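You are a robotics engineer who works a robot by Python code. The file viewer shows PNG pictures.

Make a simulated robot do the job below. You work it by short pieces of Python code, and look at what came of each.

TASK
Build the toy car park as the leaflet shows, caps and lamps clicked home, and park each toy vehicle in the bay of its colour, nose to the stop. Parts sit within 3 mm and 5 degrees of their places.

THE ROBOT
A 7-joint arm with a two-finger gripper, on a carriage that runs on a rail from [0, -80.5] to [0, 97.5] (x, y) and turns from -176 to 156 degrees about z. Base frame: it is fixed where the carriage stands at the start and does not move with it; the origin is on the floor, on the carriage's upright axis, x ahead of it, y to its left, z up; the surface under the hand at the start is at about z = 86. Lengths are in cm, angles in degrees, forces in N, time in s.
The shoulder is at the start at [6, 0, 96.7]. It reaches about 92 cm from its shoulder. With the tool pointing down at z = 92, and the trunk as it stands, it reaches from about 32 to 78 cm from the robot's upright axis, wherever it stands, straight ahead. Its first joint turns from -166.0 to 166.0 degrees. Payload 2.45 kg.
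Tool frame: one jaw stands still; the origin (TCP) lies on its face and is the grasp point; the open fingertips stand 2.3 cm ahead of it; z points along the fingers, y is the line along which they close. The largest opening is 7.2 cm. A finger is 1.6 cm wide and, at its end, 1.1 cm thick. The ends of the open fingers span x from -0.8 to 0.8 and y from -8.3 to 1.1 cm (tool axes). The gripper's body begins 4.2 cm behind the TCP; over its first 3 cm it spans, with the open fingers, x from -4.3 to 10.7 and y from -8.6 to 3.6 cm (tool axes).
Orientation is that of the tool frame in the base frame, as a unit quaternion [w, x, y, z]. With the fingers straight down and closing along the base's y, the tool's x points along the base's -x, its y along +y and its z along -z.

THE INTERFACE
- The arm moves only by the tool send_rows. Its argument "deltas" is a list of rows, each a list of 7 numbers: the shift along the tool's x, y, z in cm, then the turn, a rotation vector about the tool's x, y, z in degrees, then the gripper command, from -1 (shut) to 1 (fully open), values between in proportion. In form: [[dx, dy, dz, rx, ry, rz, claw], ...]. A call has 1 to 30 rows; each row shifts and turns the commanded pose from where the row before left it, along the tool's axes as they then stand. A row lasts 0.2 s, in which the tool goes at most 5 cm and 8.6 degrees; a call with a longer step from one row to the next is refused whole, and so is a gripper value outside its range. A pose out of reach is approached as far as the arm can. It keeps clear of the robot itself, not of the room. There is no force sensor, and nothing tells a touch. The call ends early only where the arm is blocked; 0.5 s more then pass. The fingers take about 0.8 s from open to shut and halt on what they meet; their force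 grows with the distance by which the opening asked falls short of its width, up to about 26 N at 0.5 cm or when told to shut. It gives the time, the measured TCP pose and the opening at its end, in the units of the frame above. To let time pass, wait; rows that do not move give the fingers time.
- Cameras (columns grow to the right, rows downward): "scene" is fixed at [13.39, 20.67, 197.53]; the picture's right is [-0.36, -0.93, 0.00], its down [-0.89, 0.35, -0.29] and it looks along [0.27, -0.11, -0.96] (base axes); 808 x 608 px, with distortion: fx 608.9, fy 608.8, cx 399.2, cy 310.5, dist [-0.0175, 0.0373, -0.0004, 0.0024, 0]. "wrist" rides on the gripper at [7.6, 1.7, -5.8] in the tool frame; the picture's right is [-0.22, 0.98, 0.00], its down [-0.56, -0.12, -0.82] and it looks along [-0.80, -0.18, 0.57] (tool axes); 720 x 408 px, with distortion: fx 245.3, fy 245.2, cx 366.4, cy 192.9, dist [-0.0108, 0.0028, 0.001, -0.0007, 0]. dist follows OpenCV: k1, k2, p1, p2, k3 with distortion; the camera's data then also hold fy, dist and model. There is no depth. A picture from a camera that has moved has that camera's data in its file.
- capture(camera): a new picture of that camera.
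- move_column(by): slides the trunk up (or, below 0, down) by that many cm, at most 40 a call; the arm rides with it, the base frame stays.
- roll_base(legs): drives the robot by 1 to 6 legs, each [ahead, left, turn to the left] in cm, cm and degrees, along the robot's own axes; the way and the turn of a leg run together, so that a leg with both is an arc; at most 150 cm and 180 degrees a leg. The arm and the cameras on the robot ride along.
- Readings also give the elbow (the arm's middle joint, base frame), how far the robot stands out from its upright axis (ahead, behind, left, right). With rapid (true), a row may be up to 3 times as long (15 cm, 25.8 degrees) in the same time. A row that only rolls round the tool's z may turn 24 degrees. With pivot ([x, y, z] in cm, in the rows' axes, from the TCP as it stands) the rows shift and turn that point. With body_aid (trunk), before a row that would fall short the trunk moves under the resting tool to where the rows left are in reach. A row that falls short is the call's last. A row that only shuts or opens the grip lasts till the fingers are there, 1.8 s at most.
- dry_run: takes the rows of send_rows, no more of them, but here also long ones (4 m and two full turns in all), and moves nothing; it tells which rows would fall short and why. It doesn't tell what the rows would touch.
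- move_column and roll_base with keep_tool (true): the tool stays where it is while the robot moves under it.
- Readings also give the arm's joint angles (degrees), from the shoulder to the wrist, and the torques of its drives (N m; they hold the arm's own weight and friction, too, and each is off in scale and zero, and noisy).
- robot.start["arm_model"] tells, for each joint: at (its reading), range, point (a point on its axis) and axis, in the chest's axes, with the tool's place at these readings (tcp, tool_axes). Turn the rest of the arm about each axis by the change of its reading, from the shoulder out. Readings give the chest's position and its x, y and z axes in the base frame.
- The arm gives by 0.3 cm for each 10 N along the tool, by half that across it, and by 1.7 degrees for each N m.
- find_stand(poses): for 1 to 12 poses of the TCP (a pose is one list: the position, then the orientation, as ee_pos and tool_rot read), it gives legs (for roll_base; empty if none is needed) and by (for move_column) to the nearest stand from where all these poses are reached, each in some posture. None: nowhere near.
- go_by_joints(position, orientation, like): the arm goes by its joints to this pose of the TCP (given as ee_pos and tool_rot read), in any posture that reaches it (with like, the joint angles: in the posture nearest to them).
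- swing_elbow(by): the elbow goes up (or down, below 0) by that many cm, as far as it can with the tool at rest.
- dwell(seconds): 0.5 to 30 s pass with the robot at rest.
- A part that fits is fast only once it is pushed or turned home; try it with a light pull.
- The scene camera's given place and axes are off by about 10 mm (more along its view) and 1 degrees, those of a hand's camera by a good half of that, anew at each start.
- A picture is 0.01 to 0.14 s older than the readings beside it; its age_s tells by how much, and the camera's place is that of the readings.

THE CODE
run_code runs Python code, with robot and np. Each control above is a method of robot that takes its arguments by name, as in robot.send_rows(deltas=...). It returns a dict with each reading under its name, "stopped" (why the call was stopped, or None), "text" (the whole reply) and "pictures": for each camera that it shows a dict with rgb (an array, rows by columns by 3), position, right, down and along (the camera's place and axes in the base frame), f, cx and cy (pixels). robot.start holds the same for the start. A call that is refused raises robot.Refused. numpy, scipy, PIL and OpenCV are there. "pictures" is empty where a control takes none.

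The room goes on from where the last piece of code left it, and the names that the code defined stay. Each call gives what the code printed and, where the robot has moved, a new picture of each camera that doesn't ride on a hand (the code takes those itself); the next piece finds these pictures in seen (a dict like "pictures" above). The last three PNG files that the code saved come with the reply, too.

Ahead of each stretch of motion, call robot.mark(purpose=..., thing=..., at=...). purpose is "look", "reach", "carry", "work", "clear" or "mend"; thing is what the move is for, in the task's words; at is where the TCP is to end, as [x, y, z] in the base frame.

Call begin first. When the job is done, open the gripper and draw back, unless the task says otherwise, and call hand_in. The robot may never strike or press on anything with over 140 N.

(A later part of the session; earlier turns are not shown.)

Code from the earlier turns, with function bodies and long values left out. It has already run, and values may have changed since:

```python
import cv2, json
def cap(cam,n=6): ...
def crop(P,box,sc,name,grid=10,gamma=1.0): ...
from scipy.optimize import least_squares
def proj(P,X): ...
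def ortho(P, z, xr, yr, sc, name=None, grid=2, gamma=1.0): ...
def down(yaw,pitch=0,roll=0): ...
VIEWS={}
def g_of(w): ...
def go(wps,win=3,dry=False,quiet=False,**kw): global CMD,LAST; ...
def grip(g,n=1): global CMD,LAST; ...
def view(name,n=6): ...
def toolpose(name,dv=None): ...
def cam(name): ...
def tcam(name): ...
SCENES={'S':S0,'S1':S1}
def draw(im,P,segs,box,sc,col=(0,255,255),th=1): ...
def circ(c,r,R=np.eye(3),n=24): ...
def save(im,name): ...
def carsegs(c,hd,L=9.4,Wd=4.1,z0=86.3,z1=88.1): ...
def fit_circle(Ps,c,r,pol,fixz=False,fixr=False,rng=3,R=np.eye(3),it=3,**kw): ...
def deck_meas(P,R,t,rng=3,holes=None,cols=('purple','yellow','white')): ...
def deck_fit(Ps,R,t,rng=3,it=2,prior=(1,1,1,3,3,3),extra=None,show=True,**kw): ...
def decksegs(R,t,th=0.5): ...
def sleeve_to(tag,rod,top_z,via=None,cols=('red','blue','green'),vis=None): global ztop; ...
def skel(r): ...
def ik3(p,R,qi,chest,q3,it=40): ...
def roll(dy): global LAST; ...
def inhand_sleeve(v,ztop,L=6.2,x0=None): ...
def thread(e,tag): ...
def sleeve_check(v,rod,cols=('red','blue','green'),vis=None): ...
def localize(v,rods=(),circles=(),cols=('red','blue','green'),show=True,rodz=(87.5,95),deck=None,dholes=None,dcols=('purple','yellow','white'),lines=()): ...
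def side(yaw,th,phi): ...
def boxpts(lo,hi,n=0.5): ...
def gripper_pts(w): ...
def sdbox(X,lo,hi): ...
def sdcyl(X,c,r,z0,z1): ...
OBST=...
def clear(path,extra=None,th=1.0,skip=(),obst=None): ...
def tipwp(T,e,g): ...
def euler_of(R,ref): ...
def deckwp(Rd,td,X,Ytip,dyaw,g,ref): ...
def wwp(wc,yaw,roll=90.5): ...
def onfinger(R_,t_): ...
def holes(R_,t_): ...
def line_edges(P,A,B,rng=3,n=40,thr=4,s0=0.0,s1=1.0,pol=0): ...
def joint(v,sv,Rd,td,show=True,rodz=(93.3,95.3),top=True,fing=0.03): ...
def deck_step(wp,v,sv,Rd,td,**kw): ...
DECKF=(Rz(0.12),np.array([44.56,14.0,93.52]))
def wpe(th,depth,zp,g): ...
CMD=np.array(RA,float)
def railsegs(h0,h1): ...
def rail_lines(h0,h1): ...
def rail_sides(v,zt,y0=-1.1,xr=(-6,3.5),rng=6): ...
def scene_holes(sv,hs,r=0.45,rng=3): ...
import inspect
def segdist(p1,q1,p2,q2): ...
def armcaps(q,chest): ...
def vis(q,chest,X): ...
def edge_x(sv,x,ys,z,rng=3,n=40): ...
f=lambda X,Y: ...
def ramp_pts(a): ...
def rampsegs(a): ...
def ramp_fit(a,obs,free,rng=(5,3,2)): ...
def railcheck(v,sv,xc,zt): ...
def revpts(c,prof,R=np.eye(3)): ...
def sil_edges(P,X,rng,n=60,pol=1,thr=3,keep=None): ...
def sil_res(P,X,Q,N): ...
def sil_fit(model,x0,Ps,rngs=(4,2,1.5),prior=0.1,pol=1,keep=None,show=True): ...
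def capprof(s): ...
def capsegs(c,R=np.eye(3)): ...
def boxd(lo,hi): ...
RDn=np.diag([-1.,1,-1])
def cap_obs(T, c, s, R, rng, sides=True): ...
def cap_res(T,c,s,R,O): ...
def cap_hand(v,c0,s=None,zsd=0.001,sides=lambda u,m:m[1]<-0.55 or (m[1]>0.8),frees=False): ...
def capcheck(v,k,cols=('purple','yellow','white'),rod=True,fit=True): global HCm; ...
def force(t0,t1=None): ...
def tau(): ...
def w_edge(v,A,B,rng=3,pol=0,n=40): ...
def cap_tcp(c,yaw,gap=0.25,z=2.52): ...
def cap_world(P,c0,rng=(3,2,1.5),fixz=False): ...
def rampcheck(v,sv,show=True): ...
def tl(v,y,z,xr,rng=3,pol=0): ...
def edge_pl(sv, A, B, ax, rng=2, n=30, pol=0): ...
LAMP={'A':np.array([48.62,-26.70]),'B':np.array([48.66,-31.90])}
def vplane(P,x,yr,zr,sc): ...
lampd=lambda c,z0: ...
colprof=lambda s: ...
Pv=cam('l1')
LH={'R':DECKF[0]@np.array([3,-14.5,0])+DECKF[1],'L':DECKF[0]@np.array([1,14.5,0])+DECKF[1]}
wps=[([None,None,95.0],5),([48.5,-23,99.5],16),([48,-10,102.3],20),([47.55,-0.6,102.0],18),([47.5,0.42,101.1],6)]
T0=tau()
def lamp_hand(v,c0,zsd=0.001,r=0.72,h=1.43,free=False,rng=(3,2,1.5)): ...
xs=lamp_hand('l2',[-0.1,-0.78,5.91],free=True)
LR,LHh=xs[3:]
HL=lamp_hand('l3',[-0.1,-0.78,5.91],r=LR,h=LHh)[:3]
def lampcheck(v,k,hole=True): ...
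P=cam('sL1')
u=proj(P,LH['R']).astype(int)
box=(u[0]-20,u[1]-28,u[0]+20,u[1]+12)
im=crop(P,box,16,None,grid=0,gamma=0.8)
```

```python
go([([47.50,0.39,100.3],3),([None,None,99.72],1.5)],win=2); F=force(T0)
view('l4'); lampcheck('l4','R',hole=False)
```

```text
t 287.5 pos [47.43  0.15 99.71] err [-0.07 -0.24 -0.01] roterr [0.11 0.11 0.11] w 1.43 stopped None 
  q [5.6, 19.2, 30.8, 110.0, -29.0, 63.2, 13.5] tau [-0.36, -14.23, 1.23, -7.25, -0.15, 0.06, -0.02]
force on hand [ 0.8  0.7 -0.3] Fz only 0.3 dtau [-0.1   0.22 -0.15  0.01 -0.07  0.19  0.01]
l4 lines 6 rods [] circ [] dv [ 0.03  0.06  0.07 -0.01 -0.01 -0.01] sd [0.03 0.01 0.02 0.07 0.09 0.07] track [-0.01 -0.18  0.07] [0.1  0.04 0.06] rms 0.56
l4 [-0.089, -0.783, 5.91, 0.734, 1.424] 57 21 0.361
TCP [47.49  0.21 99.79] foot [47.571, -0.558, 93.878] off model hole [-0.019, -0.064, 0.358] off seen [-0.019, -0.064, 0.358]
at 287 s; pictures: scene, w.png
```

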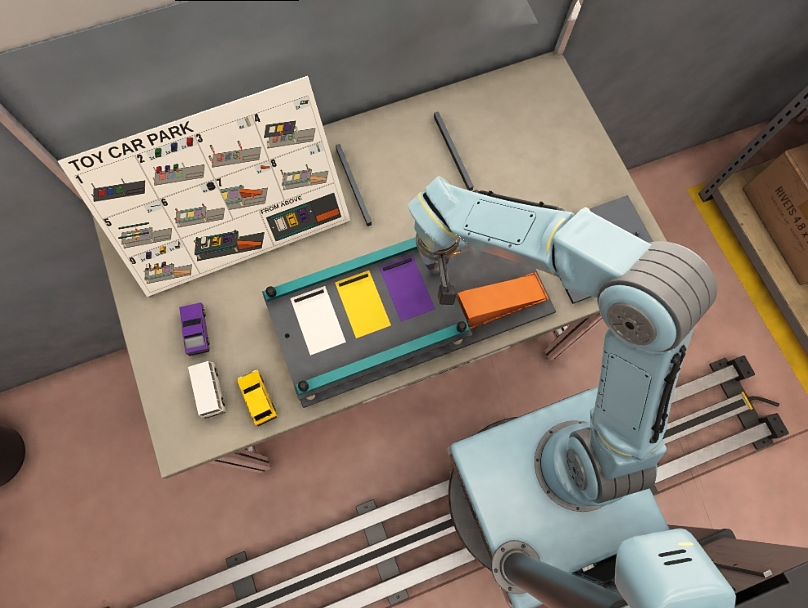

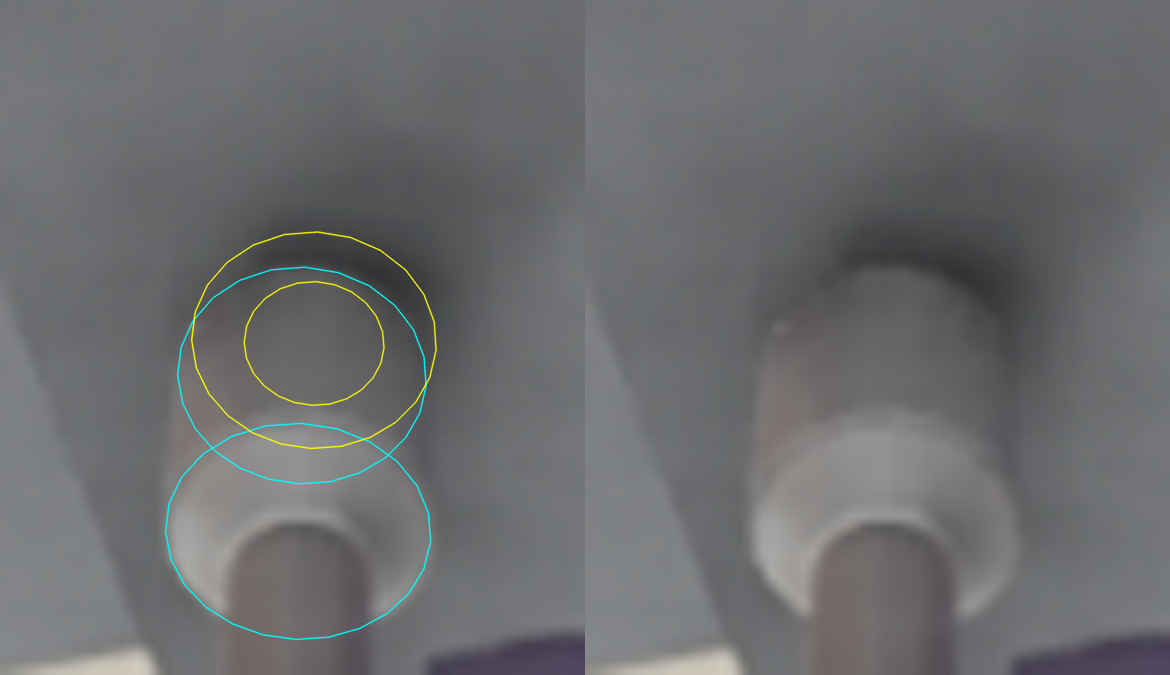

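```python
robot.mark(purpose='work',thing='press the first lamp home',at=[47.53,0.27,99.43])
go([([47.53,0.44,99.4],1.5),([None,None,98.6],2)],win=2); F=force(T0)
view('l5'); lampcheck('l5','R',hole=False)
save(np.hstack([crop(VIEWS[v],(320,60,395,240),5,None,grid=10) for v in ('l3','l4','l5')]),'c.png')
```

```text
t 288.5 pos [47.5   0.2  99.33] err [-0.03 -0.24  0.73] roterr [-0.11 -0.23  0.11] w 1.43 stopped None 
  q [5.1, 19.7, 30.5, 110.2, -29.3, 62.3, 14.4] tau [-1.79, -7.18, 0.23, -2.16, 0.02, -0.23, 0.03]
force on hand [-0.3 -1.3 18.9] Fz only 18.3 dtau [-1.53  7.27 -1.15  5.1   0.1  -0.1   0.06]
l5 lines 6 rods [] circ [] dv [-0.    0.04  0.02  0.02  0.02 -0.02] sd [0.03 0.01 0.02 0.07 0.09 0.07] track [-0.04 -0.17  0.8 ] [-0.09 -0.21  0.02] rms 0.41
l5 [-0.032, -0.752, 5.91, 0.734, 1.424] 55 25 0.322
TCP [47.49  0.27 99.4 ] foot [47.546, -0.487, 93.491] off model hole [-0.044, 0.007, -0.029] off seen [-0.044, 0.007, -0.029]
at 289 s; pictures: scene, w.png, c.png
```

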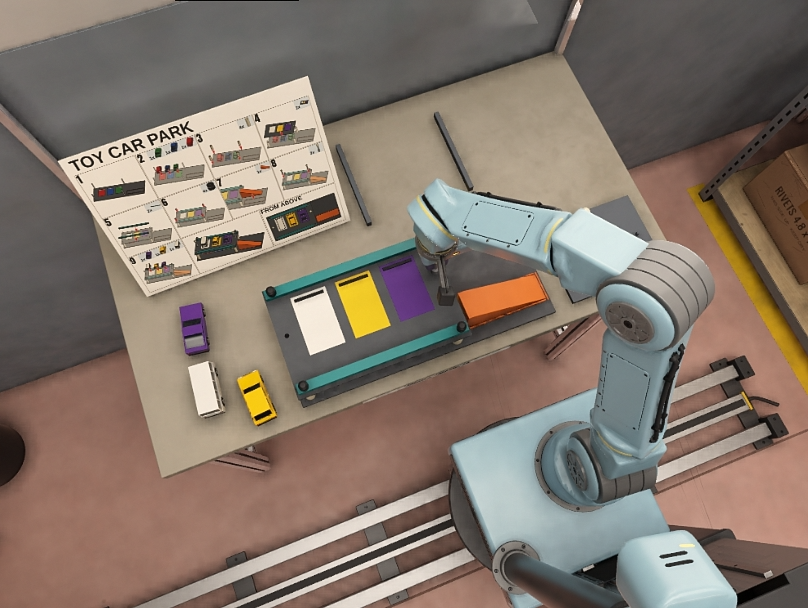

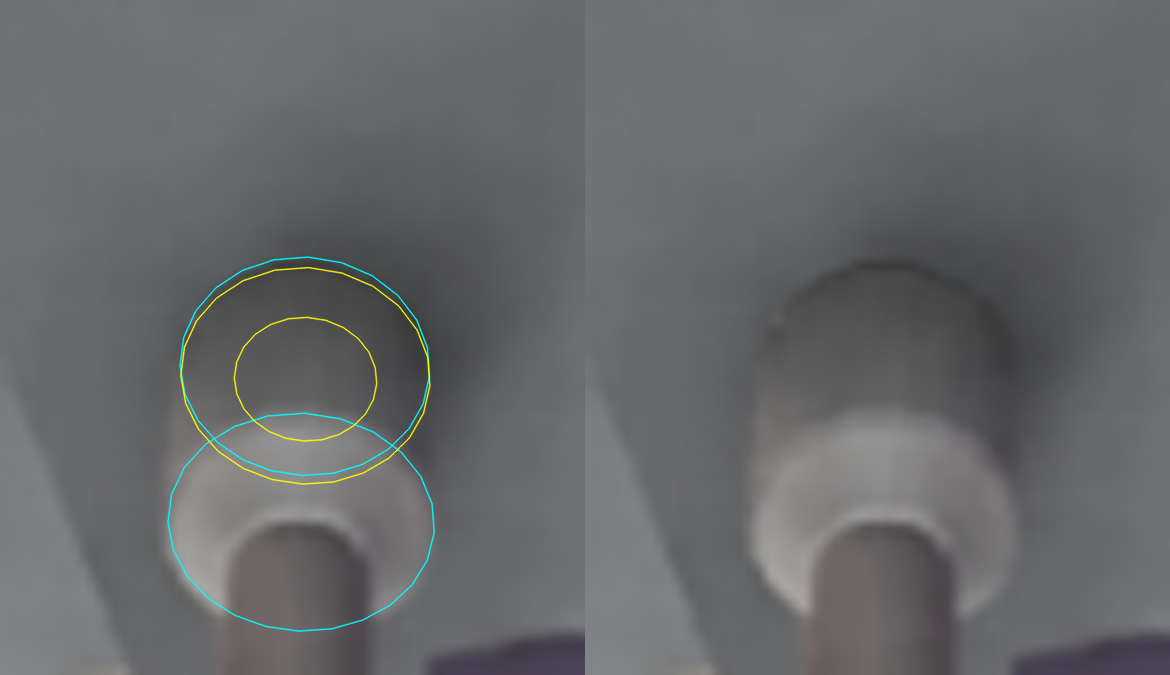

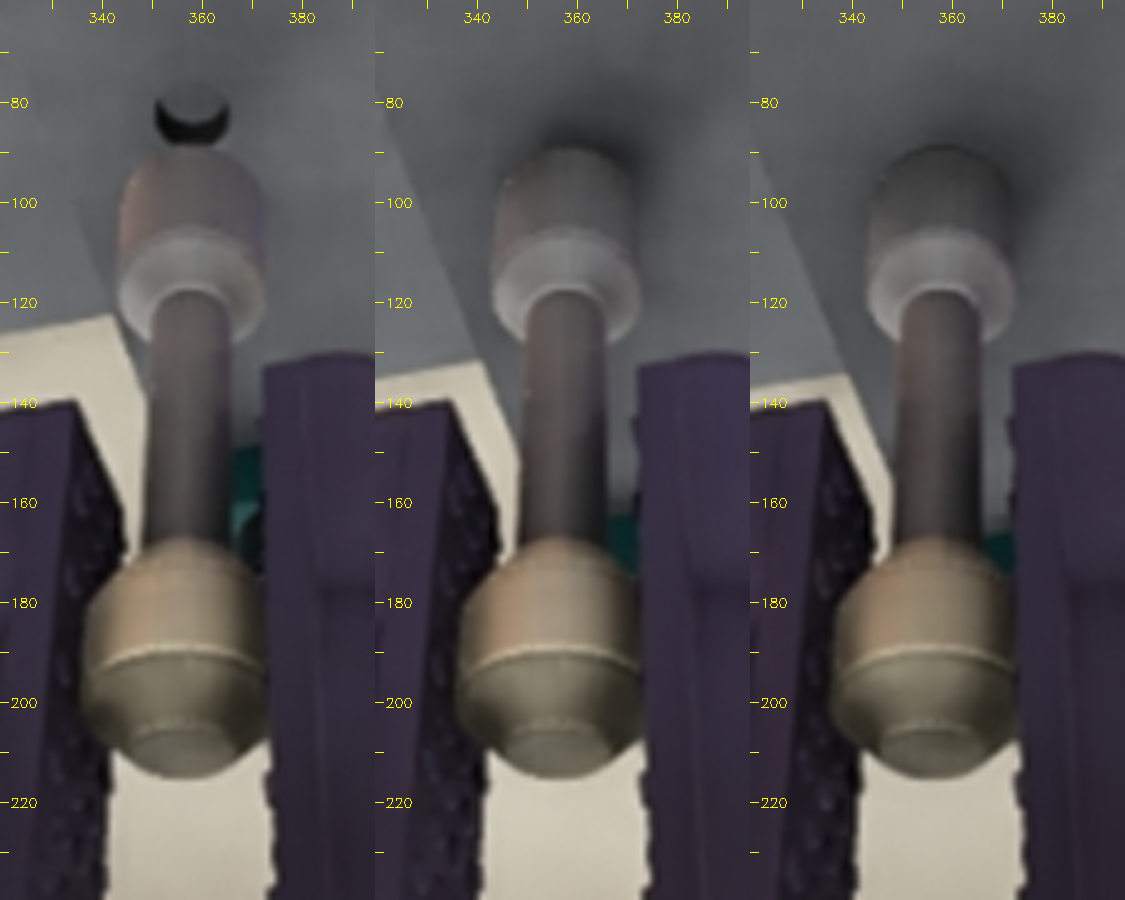

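```python
robot.mark(purpose='work',thing='check the first lamp with a light pull',at=[47.53,0.27,99.5])
go([([None,None,99.25],3),([None,None,99.53],1)],win=2); F=force(T0)
view('l6'); lampcheck('l6','R',hole=False)
```

```text
t 289.5 pos [47.42  0.24 99.51] err [-0.11 -0.2  -0.02] roterr [-0.11 -0.11  0.11] w 1.43 stopped None 
  q [5.2, 19.5, 30.5, 110.1, -29.1, 62.7, 14.0] tau [-1.17, -15.13, 1.21, -8.35, -0.14, 0.15, -0.06]
force on hand [ 1.1  0.6 -3.5] Fz only -2.7 dtau [-0.91 -0.68 -0.17 -1.09 -0.06  0.28 -0.03]
l6 lines 6 rods [] circ [] dv [ 0.02 -0.   -0.03  0.07 -0.01 -0.07] sd [0.03 0.01 0.02 0.08 0.09 0.08] track [-0.04 -0.18 -0.1 ] [-0.02 -0.11  0.02] rms 0.51
l6 [-0.035, -0.767, 5.91, 0.734, 1.424] 46 24 0.39
TCP [47.49  0.26 99.43] foot [47.532, -0.507, 93.521] off model hole [-0.058, -0.014, 0.001] off seen [-0.058, -0.014, 0.001]
at 289 s; pictures: scene, w.png
```

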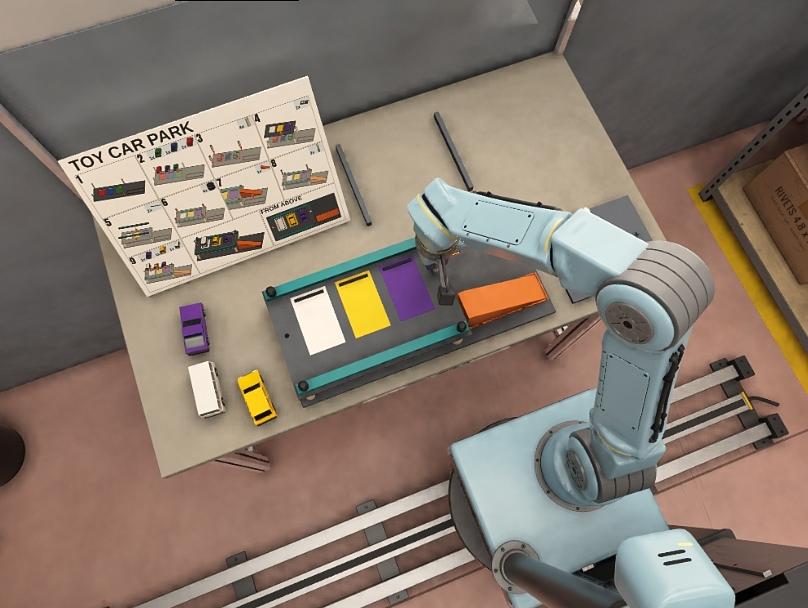

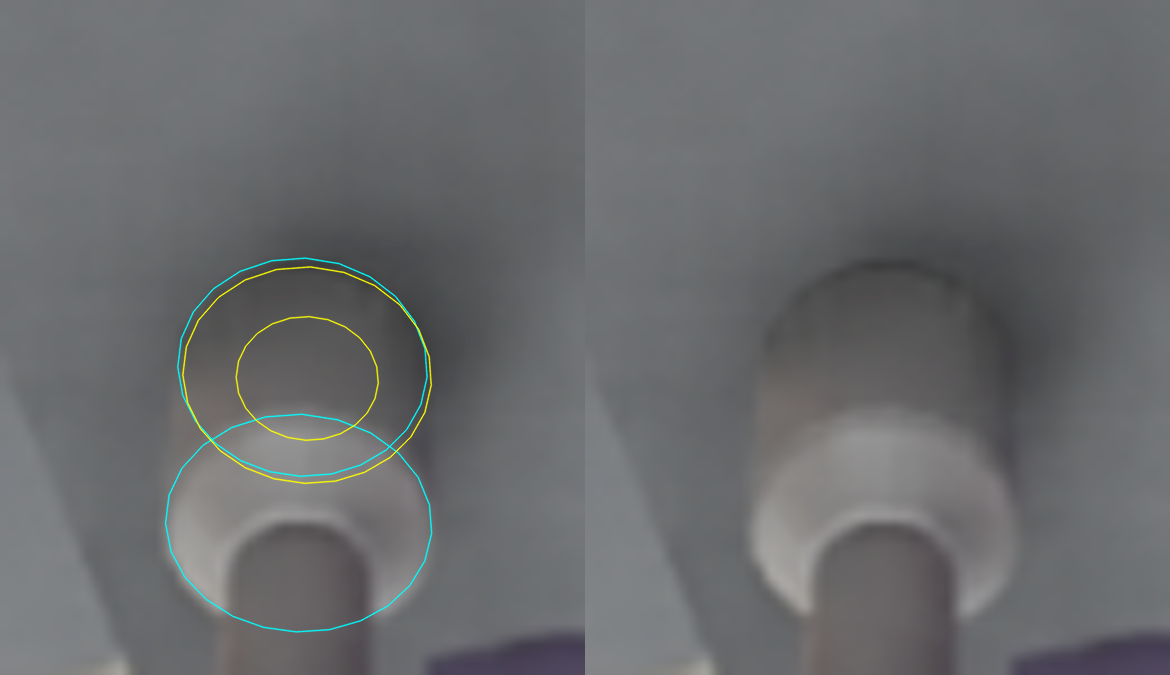

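```python
go([([None,None,99.59],0.5)],win=2); F=force(T0)
view('l7'); lampcheck('l7','R',hole=False)
```

```text
t 289.9 pos [47.42  0.24 99.51] err [-0.11 -0.2  -0.08] roterr [0.   0.11 0.11] w 1.43 stopped None 
  q [5.2, 19.5, 30.5, 110.1, -29.1, 62.7, 14.0] tau [-0.08, -17.16, 1.69, -9.3, -0.03, 0.06, -0.03]
force on hand [ 0.9  0.4 -7.7] Fz only -7.0 dtau [ 0.18 -2.71  0.31 -2.04  0.05  0.19  0.  ]
l7 lines 6 rods [] circ [] dv [ 0.03 -0.01 -0.03  0.05 -0.03 -0.05] sd [0.03 0.01 0.02 0.07 0.09 0.07] track [-0.03 -0.18 -0.17] [0.02 0.02 0.03] rms 0.48
l7 [-0.029, -0.755, 5.91, 0.734, 1.424] 48 25 0.394
TCP [47.5   0.26 99.42] foot [47.53, -0.494, 93.513] off model hole [-0.06, 0.0, -0.007] off seen [-0.06, 0.0, -0.007]
at 290 s; pictures: scene, w.png
```

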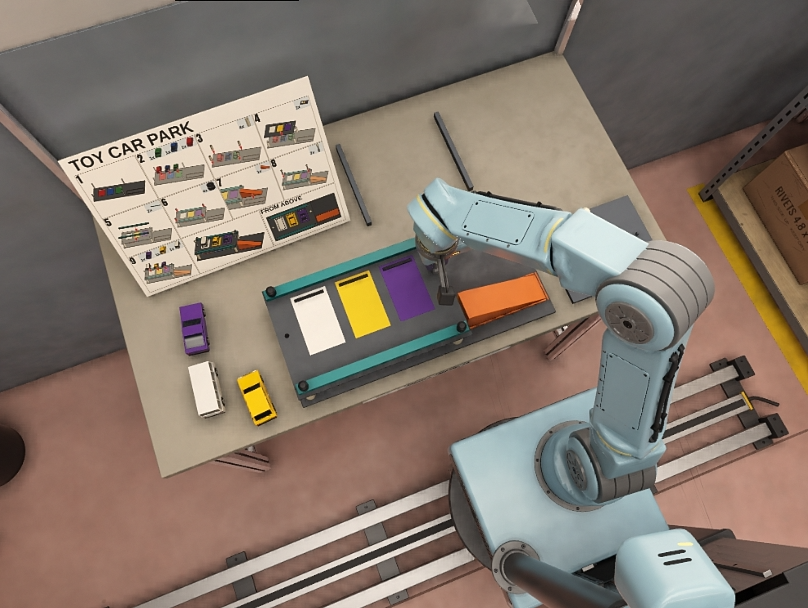

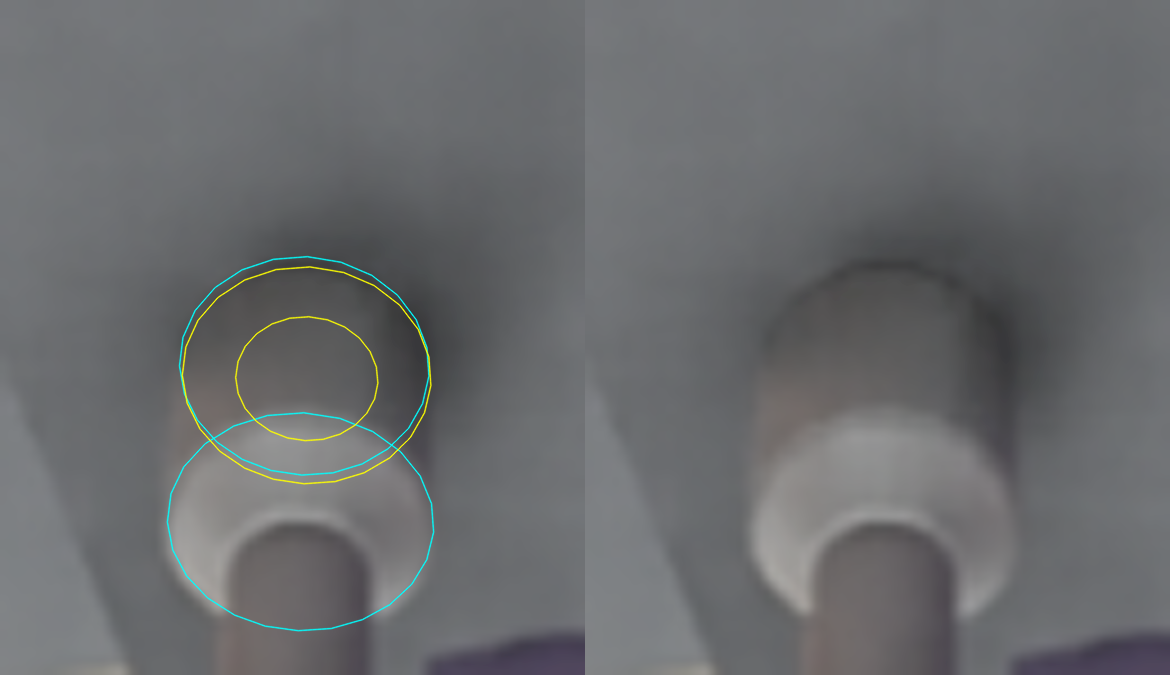

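```python
OBST['lamps']=lambda X:np.minimum(lampd(LH['R'],93.52)(X),lampd(LAMP['B'],86.9)(X))
robot.mark(purpose='clear',thing='first lamp',at=[47.53,0.7,103.3])
go([([None,None,99.45],3,40,0.2),([None,None,None,None,None,None,g_of(2.7)],5,40,0.2),([None,0.72],5,40,0.5),([None,None,103.4],10)],win=2)
view('l8')
robot.mark(purpose='reach',thing='second lamp',at=[48.62,-31.15,92.8])
wps=[([47.8,-5,104.0],18),([48.6,-27,99],23),([48.68,-30.66,96.4],14),([48.68,-30.72,93.3],7),([48.68,-30.9,92.8],3)]
rows,out=go(wps,dry=True); clear(out,th=1.0)
go(wps)
view('l9'); SCENES['sL2']=cap('scene',8); print(toolpose('l9')[0]); lamp_hand('l9',[-0.1,-0.85,5.91],r=LR,h=LHh)
save(np.hstack([crop(VIEWS[v],(310,20,410,240),5,None,grid=10) for v in ('l8','l1','l9')]),'w.png')
```

```text
t 292.1 pos [ 47.44   0.66 103.39] err [-0.09 -0.06 -0.01] roterr [0.   0.   0.11] w 2.64 stopped None 
  q [5.4, 16.7, 30.9, 106.1, -29.3, 70.4, 9.8] tau [-0.75, -13.7, 1.23, -7.51, -0.17, -0.03, -0.01]
14 rows every row is in reach
{('ffinger', 'lamps'): (np.float64(0.15), 13), ('mfinger', 'lamps'): (np.float64(0.36), 9)}
t 295.2 pos [ 48.52 -31.04  92.65] err [-0.16 -0.14 -0.15] roterr [0.   0.11 0.11] w 2.64 stopped None 
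  q [36.0, 26.3, 18.7, 111.3, -25.3, 51.5, -24.4] tau [-0.54, -16.77, 1.03, -6.58, -0.19, -0.19, 0.01]
[ 48.58 -31.04  92.69]
l9 [0.004, -0.869, 5.91, 0.734, 1.424] 53 25 0.201
at 295 s; pictures: scene, w.png
```

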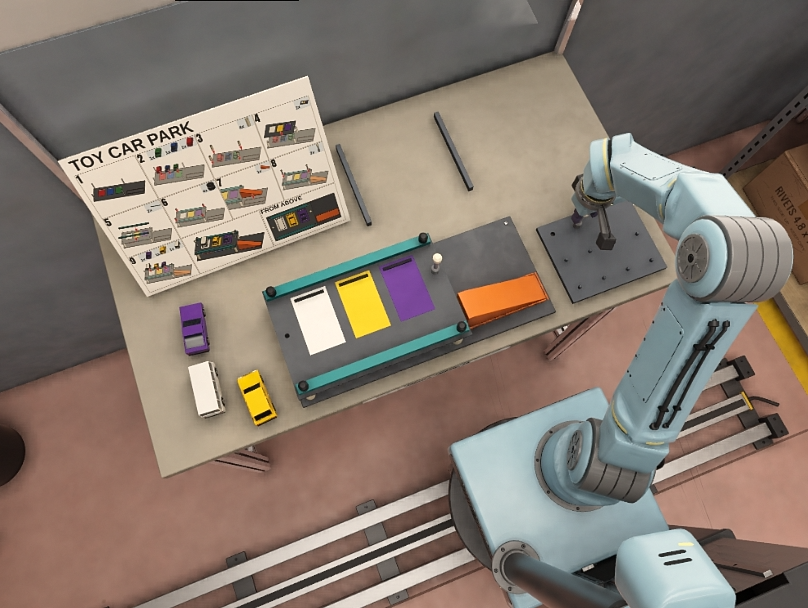

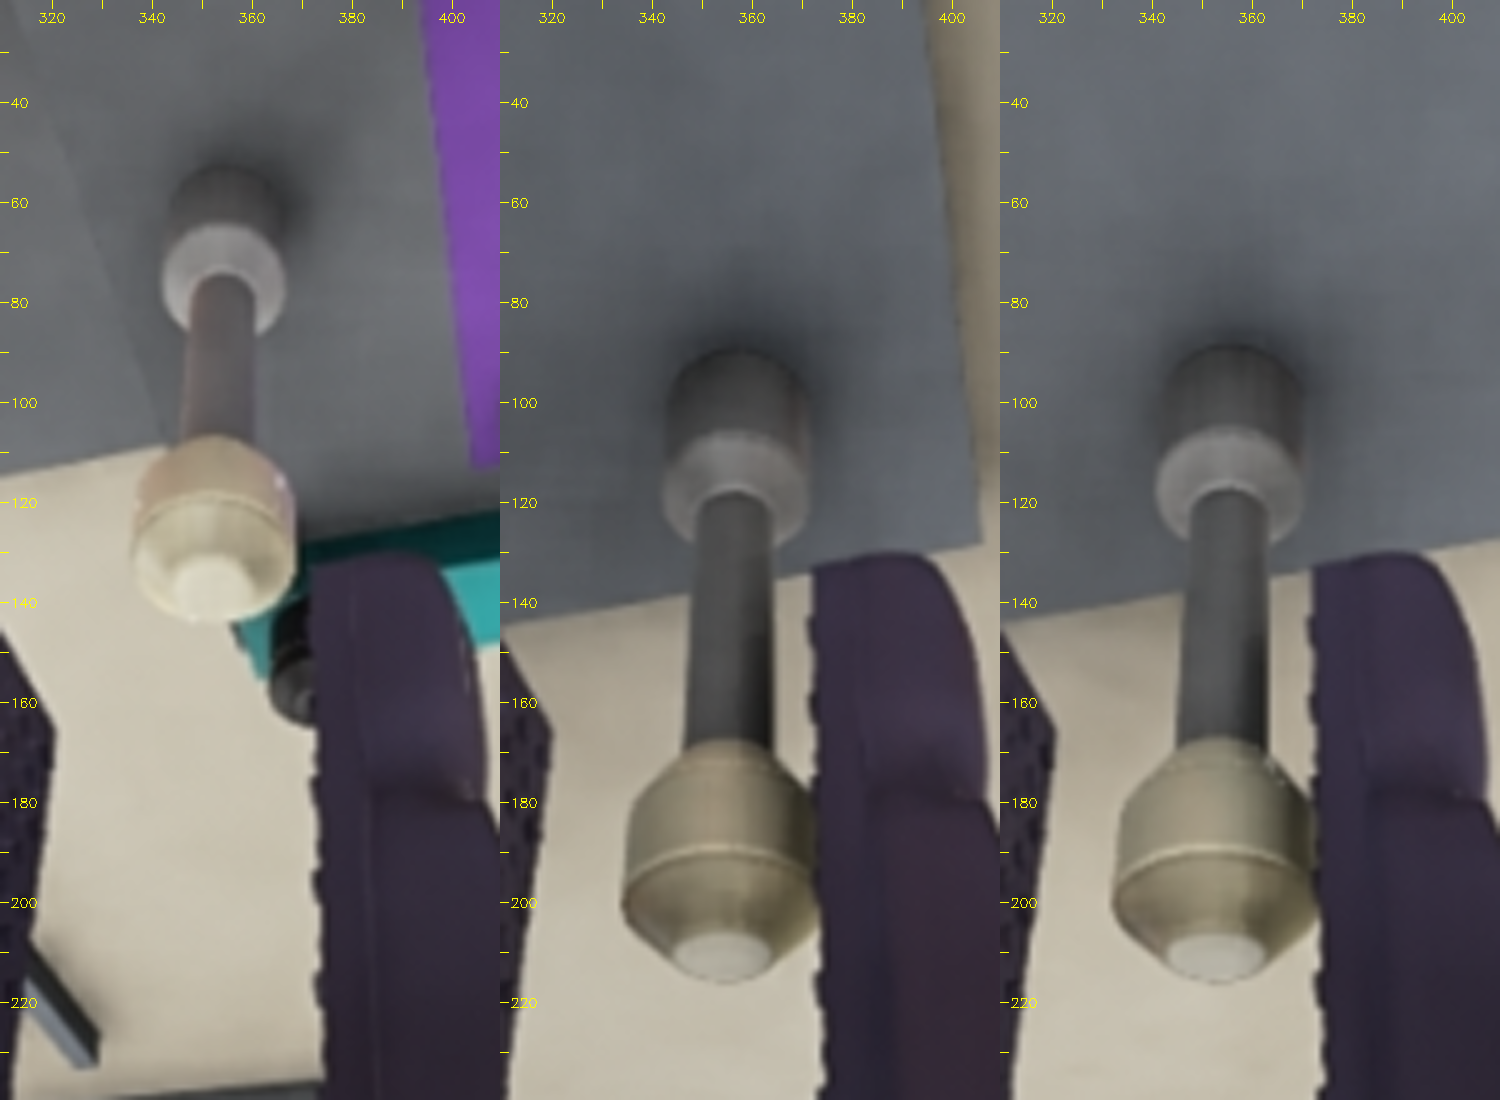

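```python
grip(-1); view('l10')
HL=lamp_hand('l10',[0.0,-0.78,5.84],r=LR,h=LHh)[:3]
OBST['lamps']=lampd(LH['R'],93.52)
LP={'lamp':np.array([[HL[0]+.8*np.cos(a),HL[1]+.8*np.sin(a),z] for a in np.linspace(0,6.28,9) for z in np.linspace(-.8,6.5,9)])}
t=LH['L']-down(0)@HL+[0,0.15,1.65]
robot.mark(purpose='carry',thing='second lamp into the left hole of the deck',at=[t[0],t[1]-0.15,99.36])
wps=[([None,None,95.0],5),([47.5,-27,100.5],16),([43.2,-8,103],23),([43.2,6,103],23),([45.3,27.5,102.2],23),([*t],6)]
rows,out=go(wps,dry=True); clear(out[3:],LP,th=2.5)
go(wps); T0=tau()
view('l11'); lampcheck('l11','L',hole=False)
```

```text
t 296.0 pos [ 48.58 -30.93  92.83] err [-0.1  -0.03  0.03] roterr [-0.11  0.    0.11] w 1.41 stopped None 
  q [36.0, 26.2, 18.7, 111.2, -25.4, 51.7, -24.5] tau [-1.19, -16.47, 0.94, -5.9, -0.18, -0.03, 0.02]
l10 [0.106, -0.763, 5.84, 0.734, 1.424] 49 26 0.29
21 rows every row is in reach
{('lamp', 'deck'): (np.float64(0.99), 17)}
t 300.7 pos [ 45.54  29.24 101.05] err [-0.1  -0.18  0.04] roterr [0.   0.11 0.11] w 1.41 stopped None 
  q [-29.2, 39.6, 33.1, 74.8, -46.1, 85.2, 38.0] tau [-1.17, -21.44, 2.68, -7.72, -0.2, 0.13, 0.0]
l11 lines 11 rods [] circ [] dv [ 0.05  0.03 -0.01 -0.01 -0.   -0.1 ] sd [0.01 0.01 0.02 0.06 0.07 0.05] track [-0.01 -0.14  0.03] [-0.04  0.11 -0.06] rms 0.82
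l11 [0.056, -0.78, 5.84, 0.734, 1.424] 57 22 0.419
TCP [ 45.63  29.28 101.04] foot [45.56, 28.495, 95.199] off model hole [0.03, -0.007, 1.679] off seen [0.03, -0.007, 1.679]
at 301 s; pictures: scene, w.png
```

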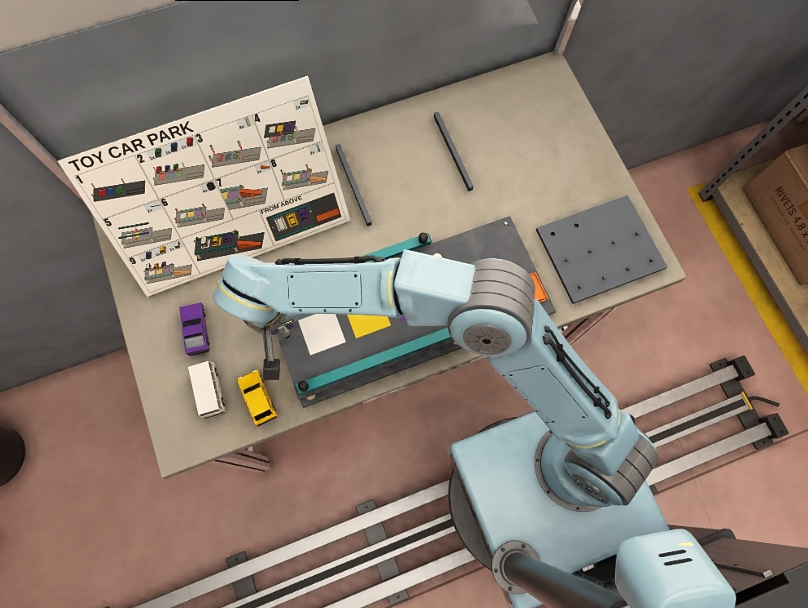

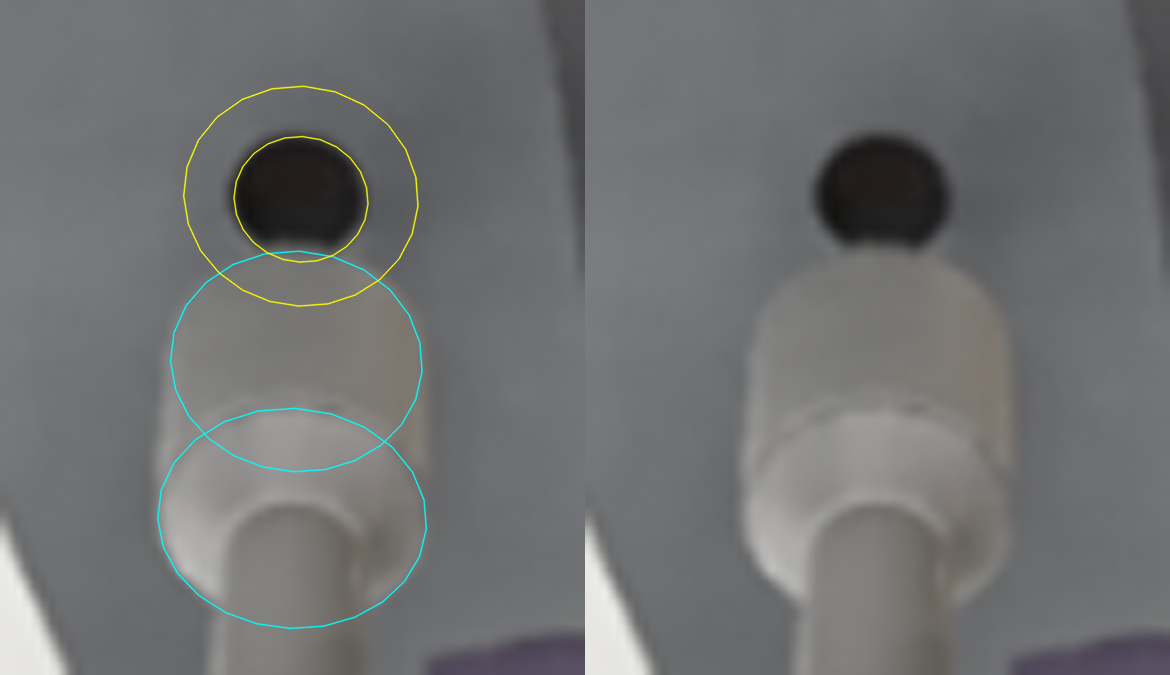

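```python
go([([CMD[0]-0.03,CMD[1]-0.01,100.3],3),([None,None,99.66],1.5)],win=2); F=force(T0)
view('l12'); lampcheck('l12','L',hole=False)
if F[2]<3.5:
    robot.mark(purpose='work',thing='press the second lamp home',at=[45.6,29.27,99.38])
    go([([None,None,98.45],2)],win=2); F=force(T0)
    view('l13'); lampcheck('l13','L',hole=False)
save(np.hstack([crop(VIEWS[v],(320,60,395,240),5,None,grid=10) for v in ('l11','l12','l13') if v in VIEWS]),'c.png')
```

```text
t 301.9 pos [45.52 29.26 99.79] err [-0.09 -0.15  0.13] roterr [0.11 0.11 0.11] w 1.41 stopped None 
  q [-29.0, 40.1, 33.0, 76.4, -45.6, 82.7, 39.3] tau [-0.92, -21.54, 2.77, -7.44, -0.19, 0.01, 0.04]
force on hand [-0.3 -0.4  0.4] Fz only 0.2 dtau [ 0.25 -0.1   0.09  0.28  0.01 -0.12  0.04]
l12 lines 11 rods [] circ [] dv [ 0.06  0.02 -0.01 -0.05  0.05 -0.11] sd [0.01 0.01 0.02 0.06 0.07 0.05] track [-0.01 -0.17  0.05] [ 0.02  0.14 -0.04] rms 0.95
l12 [0.047, -0.777, 5.84, 0.734, 1.424] 58 26 0.174
TCP [45.59 29.23 99.71] foot [45.532, 28.458, 93.87] off model hole [0.002, -0.045, 0.35] off seen [0.002, -0.045, 0.35]
t 303.2 pos [45.46 29.33 99.41] err [-0.15 -0.08  0.96] roterr [ 0.   -0.11  0.  ] w 1.41 stopped None 
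  q [-29.1, 40.2, 32.8, 76.8, -45.5, 81.9, 39.8] tau [-0.13, -11.2, 0.26, -1.71, -0.1, 0.02, -0.04]
force on hand [-0.3 -0.  19.3] Fz only 19.2 dtau [ 1.04 10.24 -2.42  6.01  0.1  -0.11 -0.04]
l13 lines 11 rods [] circ [] dv [ 0.03 -0.07 -0.01 -0.01  0.11 -0.09] sd [0.01 0.01 0.02 0.05 0.08 0.05] track [-0.04 -0.18  0.93] [ 0.02 -0.06 -0.07] rms 1.12
l13 [0.065, -0.764, 5.84, 0.734, 1.424] 55 25 0.383
TCP [45.56 29.22 99.38] foot [45.501, 28.463, 93.538] off model hole [-0.028, -0.04, 0.018] off seen [-0.028, -0.04, 0.018]
at 303 s; pictures: scene, w.png, c.png
```

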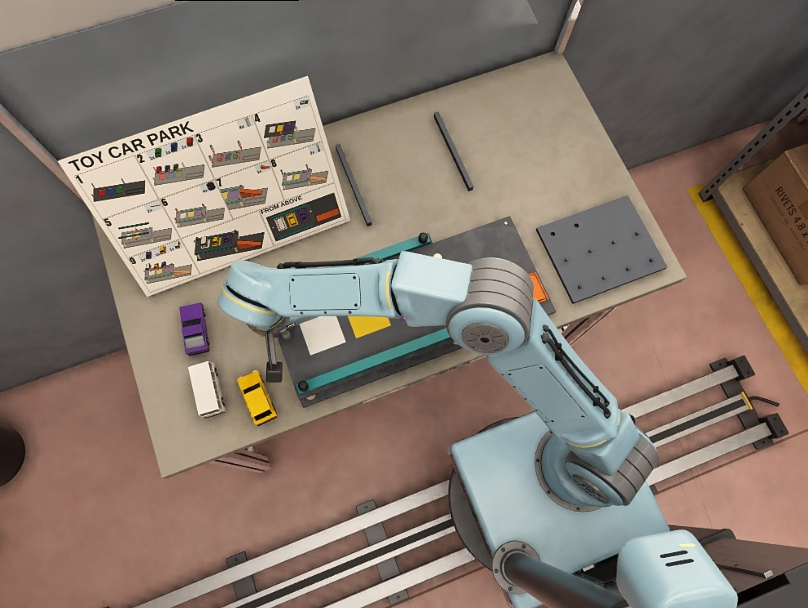

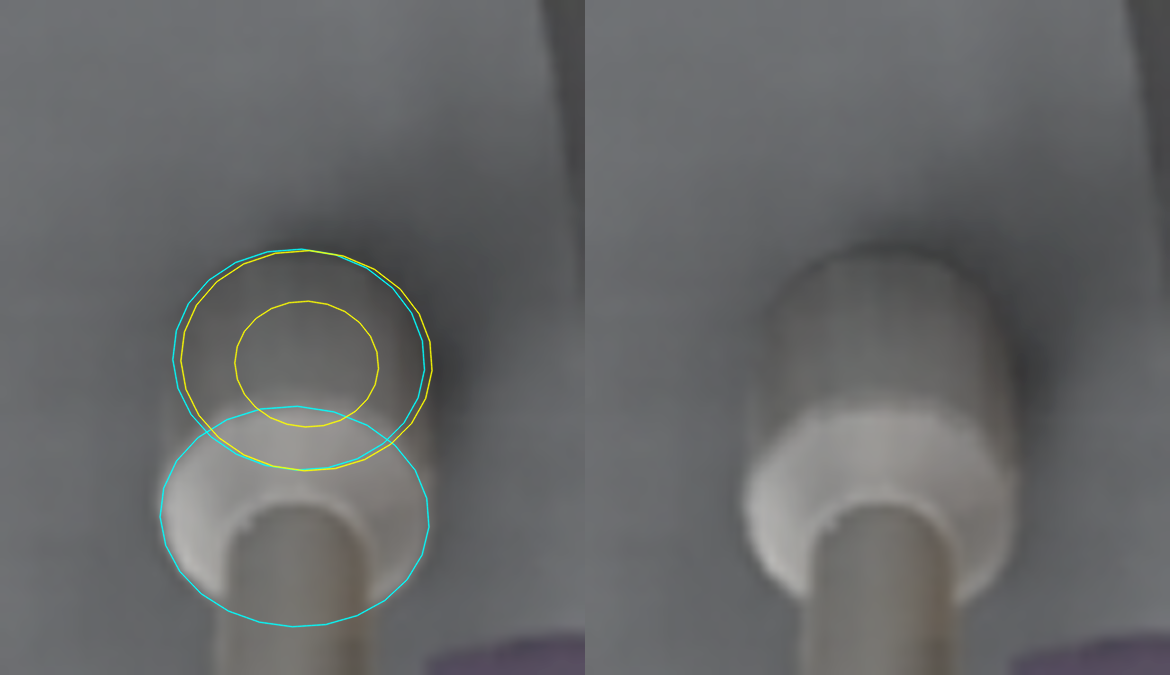

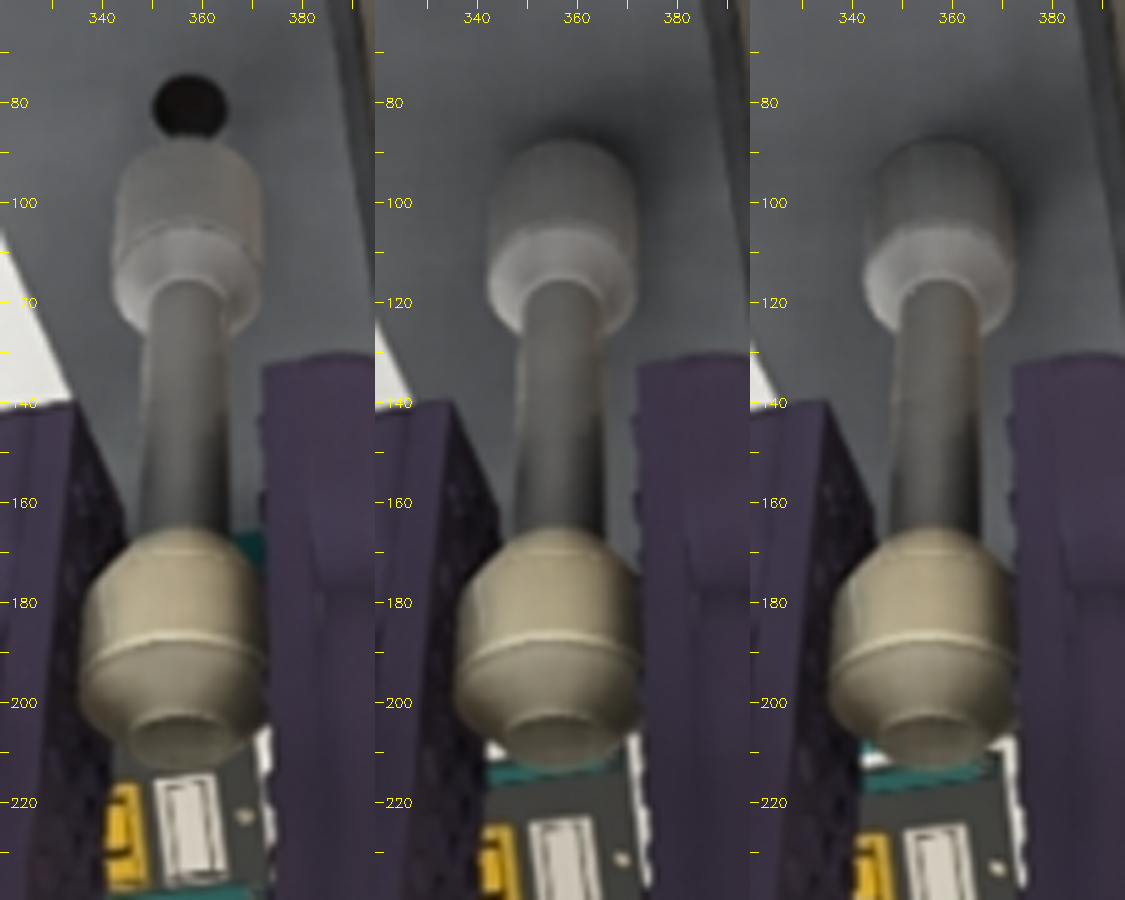

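```python
robot.mark(purpose='work',thing='check the second lamp with a light pull',at=[45.58,29.25,99.5])
go([([None,None,99.2],3),([None,None,99.55],1)],win=2); F=force(T0)
view('l14'); lampcheck('l14','L',hole=False)
SCENES['sK0']=cap('scene',12)
P=cam('sK0'); save(crop(P,(165,290,290,435),8,None,grid=10),'c.png')
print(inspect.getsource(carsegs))
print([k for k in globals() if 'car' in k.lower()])
```

```text
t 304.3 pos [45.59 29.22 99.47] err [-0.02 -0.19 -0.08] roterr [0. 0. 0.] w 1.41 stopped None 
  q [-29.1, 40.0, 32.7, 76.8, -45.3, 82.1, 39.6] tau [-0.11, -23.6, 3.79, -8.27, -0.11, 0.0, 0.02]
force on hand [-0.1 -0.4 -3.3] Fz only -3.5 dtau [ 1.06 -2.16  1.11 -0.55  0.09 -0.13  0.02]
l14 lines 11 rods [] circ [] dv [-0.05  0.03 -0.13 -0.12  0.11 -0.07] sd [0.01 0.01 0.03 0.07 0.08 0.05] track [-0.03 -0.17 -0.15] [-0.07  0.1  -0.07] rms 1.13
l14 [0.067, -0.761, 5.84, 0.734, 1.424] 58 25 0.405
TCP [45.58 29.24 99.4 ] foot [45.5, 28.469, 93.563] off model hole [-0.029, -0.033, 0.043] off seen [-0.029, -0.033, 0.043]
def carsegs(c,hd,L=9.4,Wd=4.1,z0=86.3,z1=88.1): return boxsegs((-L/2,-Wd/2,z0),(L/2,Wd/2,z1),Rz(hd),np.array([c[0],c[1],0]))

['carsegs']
at 304 s; pictures: scene, w.png, c.png
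```

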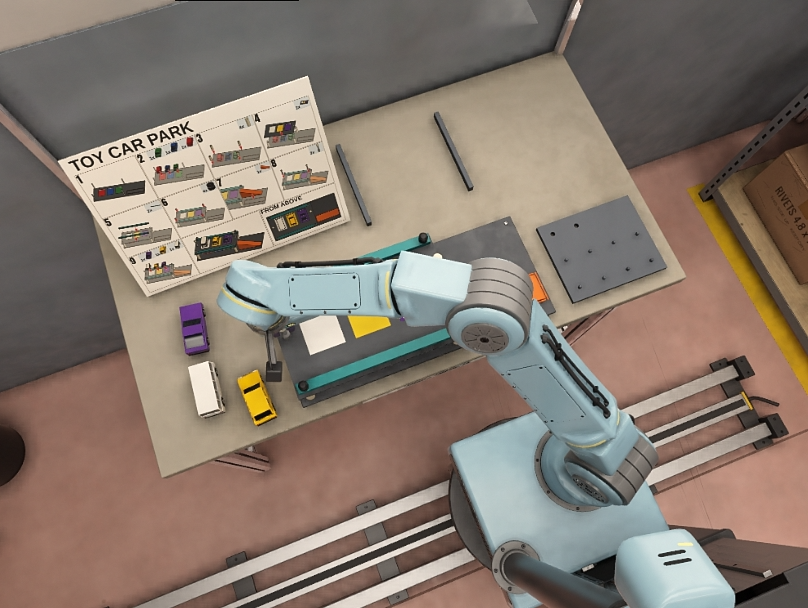

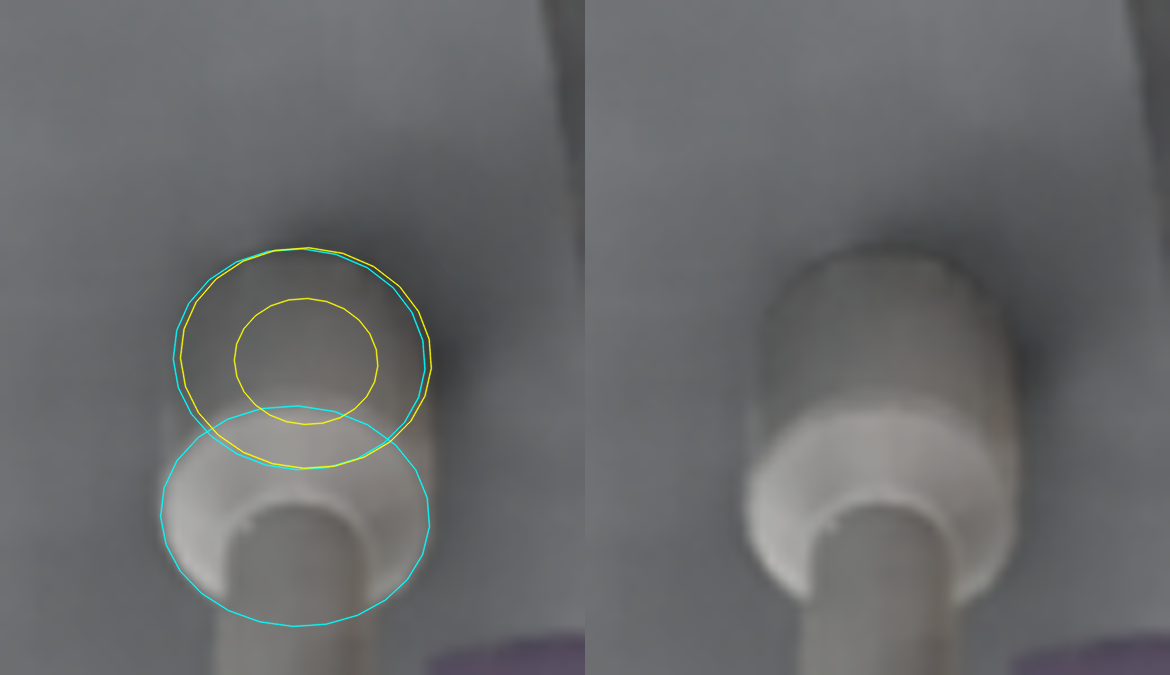

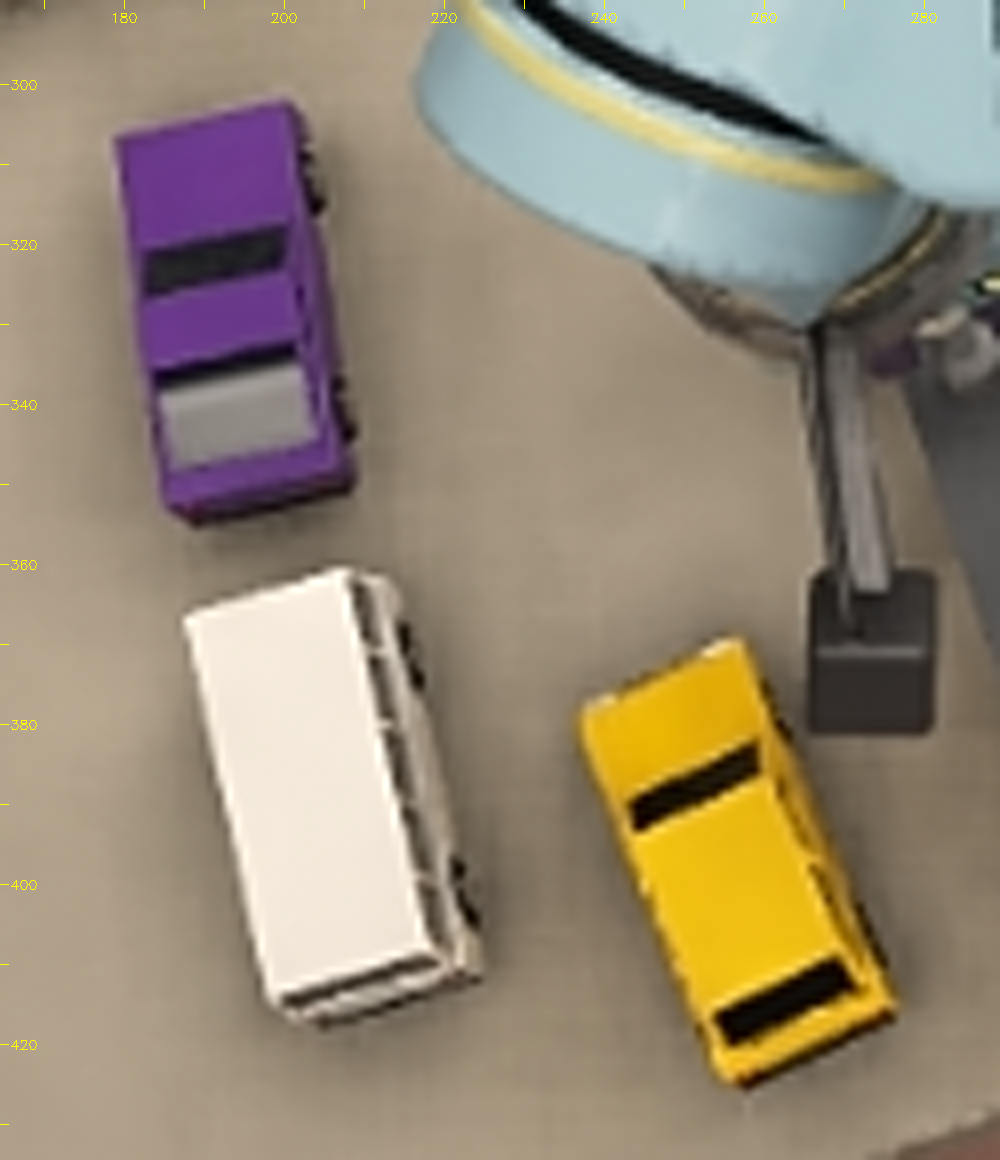

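```python
Pv=VIEWS['a2']
src=np.float32([[430,224],[333,314],[478,425],[547,349]])/2-0.25
# deck corners in the plan view -> rectified
dst=np.float32([[1296,840],[1296,0],[0,0],[0,840]])+60
H=cv2.getPerspectiveTransform(src,dst)
save(cv2.warpPerspective(Pv['rgb'],H,(1416,960),flags=cv2.INTER_CUBIC),'o.png')
ims=[ortho(cam('sK0'),z,(32,61),(33,50),36,None,grid=1) for z in (88.1,90.0)]
save(np.hstack(ims),'c.png')
save(cv2.resize(VIEWS['l14']['rgb'],None,fx=2,fy=2,interpolation=cv2.INTER_CUBIC),'w.png')
```

```text
at 304 s; pictures: o.png, c.png, w.png
```

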